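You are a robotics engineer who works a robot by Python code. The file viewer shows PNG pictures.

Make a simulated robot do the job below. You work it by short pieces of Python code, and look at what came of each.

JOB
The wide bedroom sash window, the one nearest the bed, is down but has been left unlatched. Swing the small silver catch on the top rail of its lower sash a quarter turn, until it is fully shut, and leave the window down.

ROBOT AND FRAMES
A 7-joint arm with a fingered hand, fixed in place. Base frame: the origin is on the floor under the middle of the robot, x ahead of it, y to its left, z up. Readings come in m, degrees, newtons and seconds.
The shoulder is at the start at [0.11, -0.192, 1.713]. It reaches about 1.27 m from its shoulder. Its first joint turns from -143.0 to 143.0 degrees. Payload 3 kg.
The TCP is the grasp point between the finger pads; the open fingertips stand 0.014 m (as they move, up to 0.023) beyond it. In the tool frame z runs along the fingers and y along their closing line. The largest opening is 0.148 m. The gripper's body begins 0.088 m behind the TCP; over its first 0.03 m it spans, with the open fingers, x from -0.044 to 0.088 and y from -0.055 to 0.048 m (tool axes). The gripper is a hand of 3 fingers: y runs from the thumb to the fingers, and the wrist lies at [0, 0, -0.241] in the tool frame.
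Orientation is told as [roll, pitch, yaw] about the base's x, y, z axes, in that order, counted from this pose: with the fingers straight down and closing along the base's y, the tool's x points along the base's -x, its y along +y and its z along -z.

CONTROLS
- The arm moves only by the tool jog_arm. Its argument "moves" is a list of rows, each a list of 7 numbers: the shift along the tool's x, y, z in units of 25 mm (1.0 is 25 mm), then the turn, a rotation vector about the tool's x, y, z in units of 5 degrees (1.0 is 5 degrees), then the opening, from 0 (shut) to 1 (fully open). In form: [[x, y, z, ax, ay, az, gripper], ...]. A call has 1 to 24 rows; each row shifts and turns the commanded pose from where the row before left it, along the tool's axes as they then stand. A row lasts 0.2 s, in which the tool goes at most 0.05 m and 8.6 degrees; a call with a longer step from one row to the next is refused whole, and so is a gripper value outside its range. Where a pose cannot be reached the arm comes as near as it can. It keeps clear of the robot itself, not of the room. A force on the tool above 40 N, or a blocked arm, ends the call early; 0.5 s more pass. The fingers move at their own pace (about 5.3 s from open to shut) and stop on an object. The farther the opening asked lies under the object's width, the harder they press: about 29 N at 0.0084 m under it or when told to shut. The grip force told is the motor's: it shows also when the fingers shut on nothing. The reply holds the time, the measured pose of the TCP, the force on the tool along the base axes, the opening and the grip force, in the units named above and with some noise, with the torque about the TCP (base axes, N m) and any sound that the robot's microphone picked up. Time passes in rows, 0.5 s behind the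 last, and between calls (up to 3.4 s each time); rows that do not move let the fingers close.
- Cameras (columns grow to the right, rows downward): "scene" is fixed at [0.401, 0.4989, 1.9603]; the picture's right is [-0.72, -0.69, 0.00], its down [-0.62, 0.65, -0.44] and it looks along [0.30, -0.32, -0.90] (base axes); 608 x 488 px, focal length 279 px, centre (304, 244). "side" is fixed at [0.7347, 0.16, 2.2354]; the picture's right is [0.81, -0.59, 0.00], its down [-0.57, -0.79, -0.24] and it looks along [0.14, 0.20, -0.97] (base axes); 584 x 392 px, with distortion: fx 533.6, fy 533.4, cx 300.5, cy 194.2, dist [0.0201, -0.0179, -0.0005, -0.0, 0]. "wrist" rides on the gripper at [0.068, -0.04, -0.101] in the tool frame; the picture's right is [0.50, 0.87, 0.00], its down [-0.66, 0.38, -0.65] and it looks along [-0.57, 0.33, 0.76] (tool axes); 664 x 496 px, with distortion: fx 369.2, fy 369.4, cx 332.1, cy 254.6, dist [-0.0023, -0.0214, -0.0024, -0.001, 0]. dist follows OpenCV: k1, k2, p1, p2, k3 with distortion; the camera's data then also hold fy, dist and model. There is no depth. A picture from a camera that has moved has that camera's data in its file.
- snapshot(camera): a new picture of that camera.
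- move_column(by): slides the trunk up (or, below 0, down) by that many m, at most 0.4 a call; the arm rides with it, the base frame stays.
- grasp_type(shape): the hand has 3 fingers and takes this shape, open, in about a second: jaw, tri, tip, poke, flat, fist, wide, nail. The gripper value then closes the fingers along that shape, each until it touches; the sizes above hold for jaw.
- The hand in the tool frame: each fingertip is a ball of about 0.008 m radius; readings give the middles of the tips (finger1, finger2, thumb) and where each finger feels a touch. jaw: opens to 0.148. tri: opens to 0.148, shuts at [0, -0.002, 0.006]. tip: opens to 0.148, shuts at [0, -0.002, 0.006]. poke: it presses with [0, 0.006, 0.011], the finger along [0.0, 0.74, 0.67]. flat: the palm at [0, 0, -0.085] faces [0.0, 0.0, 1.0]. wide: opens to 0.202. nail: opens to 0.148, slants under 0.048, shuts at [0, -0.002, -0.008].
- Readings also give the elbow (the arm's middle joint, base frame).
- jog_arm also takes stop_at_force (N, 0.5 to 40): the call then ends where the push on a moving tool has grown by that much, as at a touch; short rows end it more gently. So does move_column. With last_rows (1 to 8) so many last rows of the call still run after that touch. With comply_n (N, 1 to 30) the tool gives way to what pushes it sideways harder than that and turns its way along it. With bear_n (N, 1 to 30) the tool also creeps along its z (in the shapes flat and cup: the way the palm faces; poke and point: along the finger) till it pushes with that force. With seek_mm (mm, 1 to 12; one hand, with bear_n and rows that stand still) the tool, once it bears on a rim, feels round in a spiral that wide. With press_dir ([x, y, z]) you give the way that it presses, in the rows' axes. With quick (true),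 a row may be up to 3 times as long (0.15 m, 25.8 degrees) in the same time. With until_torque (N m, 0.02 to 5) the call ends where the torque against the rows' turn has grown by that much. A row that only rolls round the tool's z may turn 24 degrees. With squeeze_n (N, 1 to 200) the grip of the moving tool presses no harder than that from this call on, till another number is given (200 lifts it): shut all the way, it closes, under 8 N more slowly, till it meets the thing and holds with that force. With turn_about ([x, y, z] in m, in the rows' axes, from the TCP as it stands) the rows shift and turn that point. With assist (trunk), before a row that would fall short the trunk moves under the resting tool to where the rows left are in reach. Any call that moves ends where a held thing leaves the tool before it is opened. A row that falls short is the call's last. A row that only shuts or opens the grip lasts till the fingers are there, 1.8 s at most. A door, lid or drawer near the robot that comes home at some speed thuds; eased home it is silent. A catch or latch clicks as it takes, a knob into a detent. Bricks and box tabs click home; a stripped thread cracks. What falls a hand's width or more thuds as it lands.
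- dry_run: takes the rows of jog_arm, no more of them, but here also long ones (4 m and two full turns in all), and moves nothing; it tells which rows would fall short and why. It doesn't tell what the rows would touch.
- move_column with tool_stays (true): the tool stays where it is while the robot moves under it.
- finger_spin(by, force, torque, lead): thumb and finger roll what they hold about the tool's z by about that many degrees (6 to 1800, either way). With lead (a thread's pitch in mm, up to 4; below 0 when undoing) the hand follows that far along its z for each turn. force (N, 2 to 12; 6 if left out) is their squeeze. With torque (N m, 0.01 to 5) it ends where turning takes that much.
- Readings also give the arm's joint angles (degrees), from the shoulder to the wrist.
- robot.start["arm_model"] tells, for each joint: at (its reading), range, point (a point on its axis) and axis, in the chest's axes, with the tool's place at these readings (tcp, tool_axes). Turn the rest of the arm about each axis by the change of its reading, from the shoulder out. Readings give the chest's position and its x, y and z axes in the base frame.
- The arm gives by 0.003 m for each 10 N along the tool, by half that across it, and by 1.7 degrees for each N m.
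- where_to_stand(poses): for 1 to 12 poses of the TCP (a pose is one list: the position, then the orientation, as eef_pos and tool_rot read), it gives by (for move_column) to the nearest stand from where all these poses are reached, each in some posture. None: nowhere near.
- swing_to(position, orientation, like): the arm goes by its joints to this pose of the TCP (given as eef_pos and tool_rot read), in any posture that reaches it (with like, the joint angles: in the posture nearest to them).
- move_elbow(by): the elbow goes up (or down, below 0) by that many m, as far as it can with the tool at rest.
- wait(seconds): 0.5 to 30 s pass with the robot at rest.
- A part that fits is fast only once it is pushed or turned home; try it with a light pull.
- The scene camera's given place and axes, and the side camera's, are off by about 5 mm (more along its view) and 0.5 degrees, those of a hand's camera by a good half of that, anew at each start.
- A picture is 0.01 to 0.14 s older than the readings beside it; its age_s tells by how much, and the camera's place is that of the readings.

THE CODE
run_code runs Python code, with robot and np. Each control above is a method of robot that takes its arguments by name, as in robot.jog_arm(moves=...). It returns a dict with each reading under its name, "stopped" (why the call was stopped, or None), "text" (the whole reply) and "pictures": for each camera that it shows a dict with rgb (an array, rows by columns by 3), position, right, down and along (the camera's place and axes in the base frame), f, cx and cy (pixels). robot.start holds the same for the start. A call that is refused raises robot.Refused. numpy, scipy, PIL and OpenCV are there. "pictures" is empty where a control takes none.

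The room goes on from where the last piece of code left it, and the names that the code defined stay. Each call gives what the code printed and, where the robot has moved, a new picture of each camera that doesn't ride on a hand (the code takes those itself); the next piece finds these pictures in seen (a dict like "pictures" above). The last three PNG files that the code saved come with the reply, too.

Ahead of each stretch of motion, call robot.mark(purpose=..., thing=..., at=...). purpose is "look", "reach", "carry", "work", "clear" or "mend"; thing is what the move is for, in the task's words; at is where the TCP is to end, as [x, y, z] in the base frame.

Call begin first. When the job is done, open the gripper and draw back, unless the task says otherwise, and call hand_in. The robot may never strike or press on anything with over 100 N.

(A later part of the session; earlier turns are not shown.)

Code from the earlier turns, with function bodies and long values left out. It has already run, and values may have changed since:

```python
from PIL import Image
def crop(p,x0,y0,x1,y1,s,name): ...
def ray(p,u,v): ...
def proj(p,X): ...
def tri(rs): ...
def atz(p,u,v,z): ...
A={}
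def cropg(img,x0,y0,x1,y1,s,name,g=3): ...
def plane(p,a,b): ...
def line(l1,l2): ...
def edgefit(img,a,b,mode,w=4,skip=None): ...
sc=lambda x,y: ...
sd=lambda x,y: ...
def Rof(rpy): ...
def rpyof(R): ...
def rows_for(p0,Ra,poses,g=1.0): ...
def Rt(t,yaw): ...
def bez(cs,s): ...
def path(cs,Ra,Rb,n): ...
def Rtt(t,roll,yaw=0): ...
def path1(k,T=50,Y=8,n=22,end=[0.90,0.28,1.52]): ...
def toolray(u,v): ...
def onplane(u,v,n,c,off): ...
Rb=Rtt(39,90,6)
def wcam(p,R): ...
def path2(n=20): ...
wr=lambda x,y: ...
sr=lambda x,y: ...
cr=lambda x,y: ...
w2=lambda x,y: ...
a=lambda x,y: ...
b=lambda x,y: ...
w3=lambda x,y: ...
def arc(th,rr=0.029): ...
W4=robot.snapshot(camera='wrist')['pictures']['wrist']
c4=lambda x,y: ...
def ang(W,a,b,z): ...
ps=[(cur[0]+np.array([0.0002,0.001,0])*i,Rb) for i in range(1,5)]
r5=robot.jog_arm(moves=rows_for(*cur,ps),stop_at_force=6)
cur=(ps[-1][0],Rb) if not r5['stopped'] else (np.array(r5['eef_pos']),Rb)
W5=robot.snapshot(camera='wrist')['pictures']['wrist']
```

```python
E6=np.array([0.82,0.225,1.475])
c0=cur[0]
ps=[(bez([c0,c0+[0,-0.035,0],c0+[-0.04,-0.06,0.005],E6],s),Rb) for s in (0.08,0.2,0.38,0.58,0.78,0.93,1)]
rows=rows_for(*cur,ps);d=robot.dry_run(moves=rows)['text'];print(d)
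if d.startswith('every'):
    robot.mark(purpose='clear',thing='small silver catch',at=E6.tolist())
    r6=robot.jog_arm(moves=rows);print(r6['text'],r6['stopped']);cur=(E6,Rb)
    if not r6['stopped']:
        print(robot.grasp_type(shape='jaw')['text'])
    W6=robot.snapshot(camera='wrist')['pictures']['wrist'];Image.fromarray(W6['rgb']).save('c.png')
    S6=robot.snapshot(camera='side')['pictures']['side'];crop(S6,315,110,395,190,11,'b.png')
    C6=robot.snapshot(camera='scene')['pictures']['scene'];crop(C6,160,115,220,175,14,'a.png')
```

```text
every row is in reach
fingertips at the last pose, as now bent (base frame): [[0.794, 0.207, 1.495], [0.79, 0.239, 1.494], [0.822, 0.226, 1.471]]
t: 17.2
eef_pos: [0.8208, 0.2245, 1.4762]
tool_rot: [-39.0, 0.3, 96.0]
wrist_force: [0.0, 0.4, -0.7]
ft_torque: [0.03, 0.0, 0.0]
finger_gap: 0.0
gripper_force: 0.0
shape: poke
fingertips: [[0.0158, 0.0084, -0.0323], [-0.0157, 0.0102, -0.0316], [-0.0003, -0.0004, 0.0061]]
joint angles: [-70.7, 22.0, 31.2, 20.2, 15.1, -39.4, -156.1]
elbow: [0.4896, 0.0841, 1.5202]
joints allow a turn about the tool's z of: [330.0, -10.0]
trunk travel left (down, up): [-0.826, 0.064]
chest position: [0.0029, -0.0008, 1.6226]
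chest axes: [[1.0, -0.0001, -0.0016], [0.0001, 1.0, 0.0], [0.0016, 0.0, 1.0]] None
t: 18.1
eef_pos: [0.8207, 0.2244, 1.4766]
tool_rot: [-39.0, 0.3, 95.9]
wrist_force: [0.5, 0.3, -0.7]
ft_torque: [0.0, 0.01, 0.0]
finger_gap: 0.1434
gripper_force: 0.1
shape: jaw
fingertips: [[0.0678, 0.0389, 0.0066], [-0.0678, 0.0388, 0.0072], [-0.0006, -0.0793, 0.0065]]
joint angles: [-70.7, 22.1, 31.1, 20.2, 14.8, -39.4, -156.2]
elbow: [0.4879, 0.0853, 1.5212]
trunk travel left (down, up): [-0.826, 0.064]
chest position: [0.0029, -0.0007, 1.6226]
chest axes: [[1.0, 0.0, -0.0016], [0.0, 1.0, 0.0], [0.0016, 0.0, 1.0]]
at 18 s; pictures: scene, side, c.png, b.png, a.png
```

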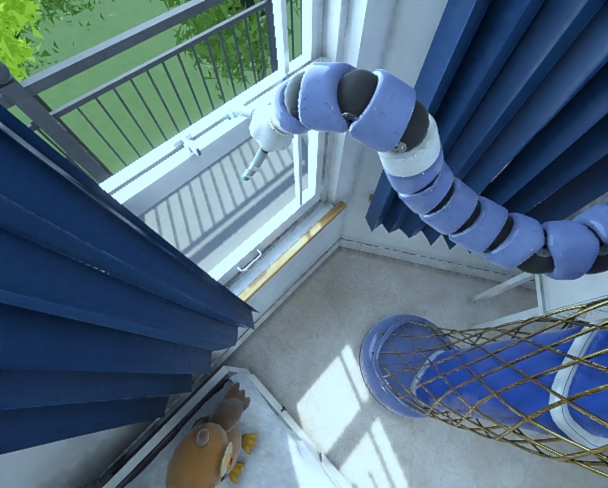

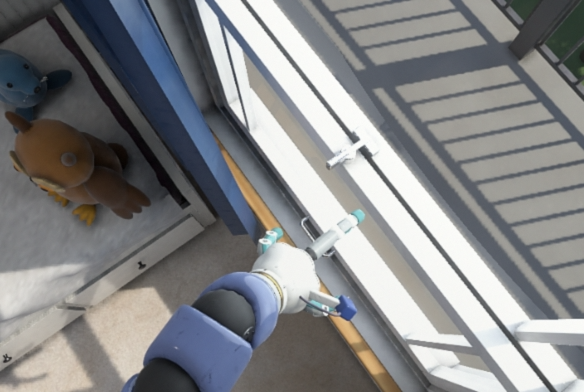

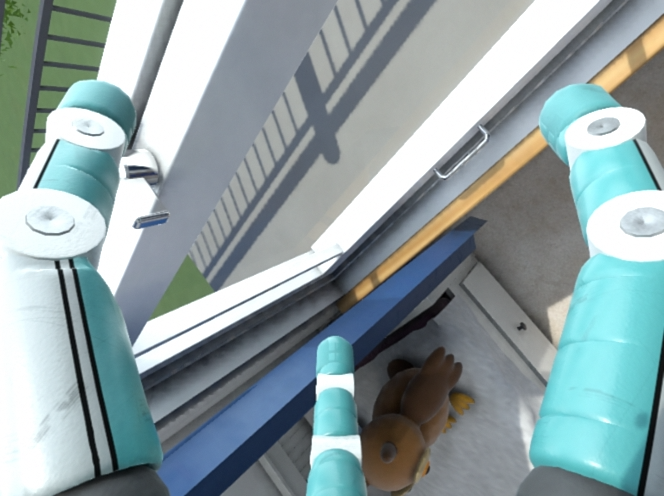

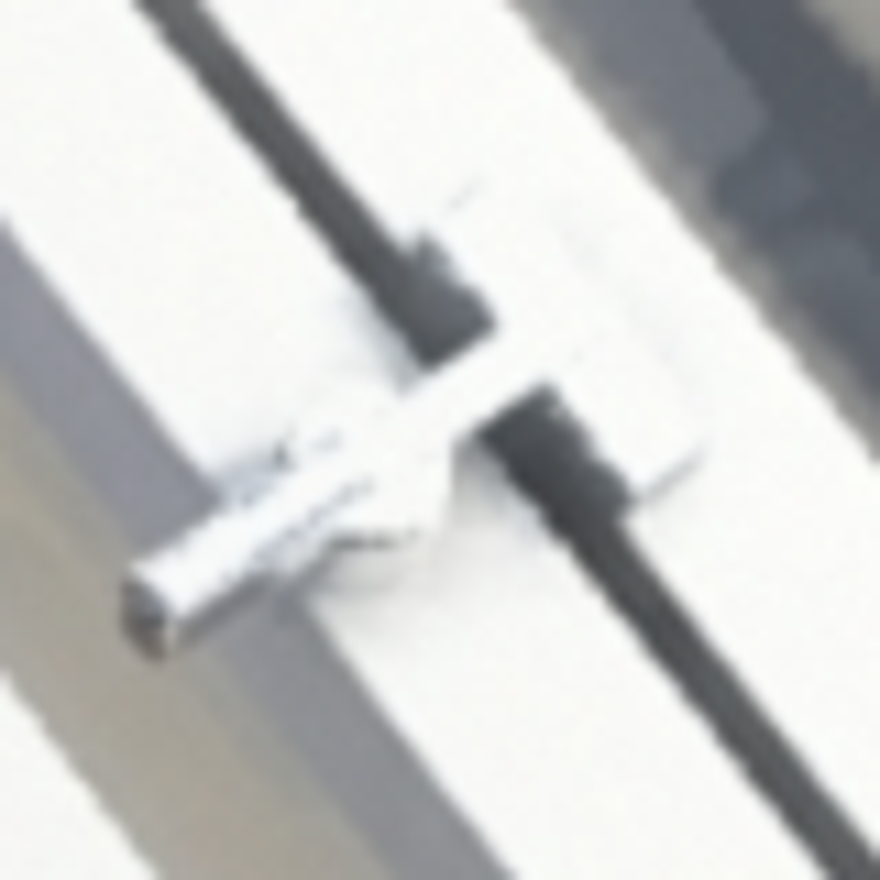

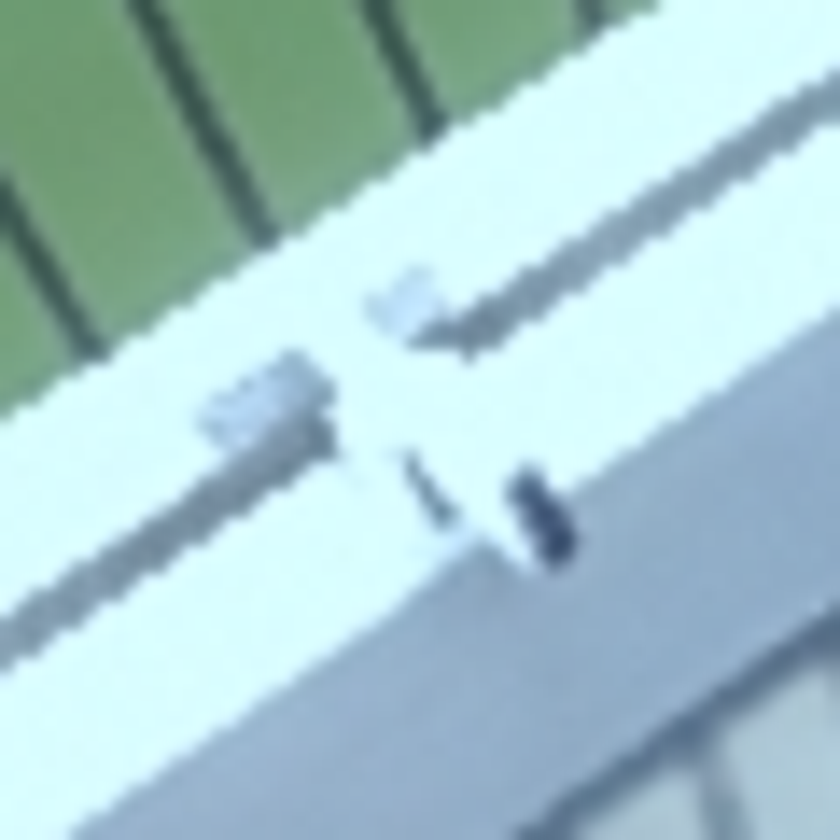

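```python
s6=lambda x,y:(315+x/11-.5,110+y/11-.5)
p=atz(S6,*s6(492,330),1.467);q=atz(S6,*s6(135,568),1.471);d=p-q
print('catch',np.degrees(np.arctan2(d[1],d[0])))
print('rail',ang(S6,s6(170,0),s6(865,875),1.445)[0])
print('mean diff on lower sash',np.abs(C6['rgb'][185:275,130:235].astype(float)-A['scene'][185:275,130:235]).mean())
```

```text
catch -0.39513104535797744
rail 90.0
mean diff on lower sash 0.8920414462081129
at 18 s; pictures: none, as the robot has not moved
```

Request:
hand_in()

```text
Handed in.
```

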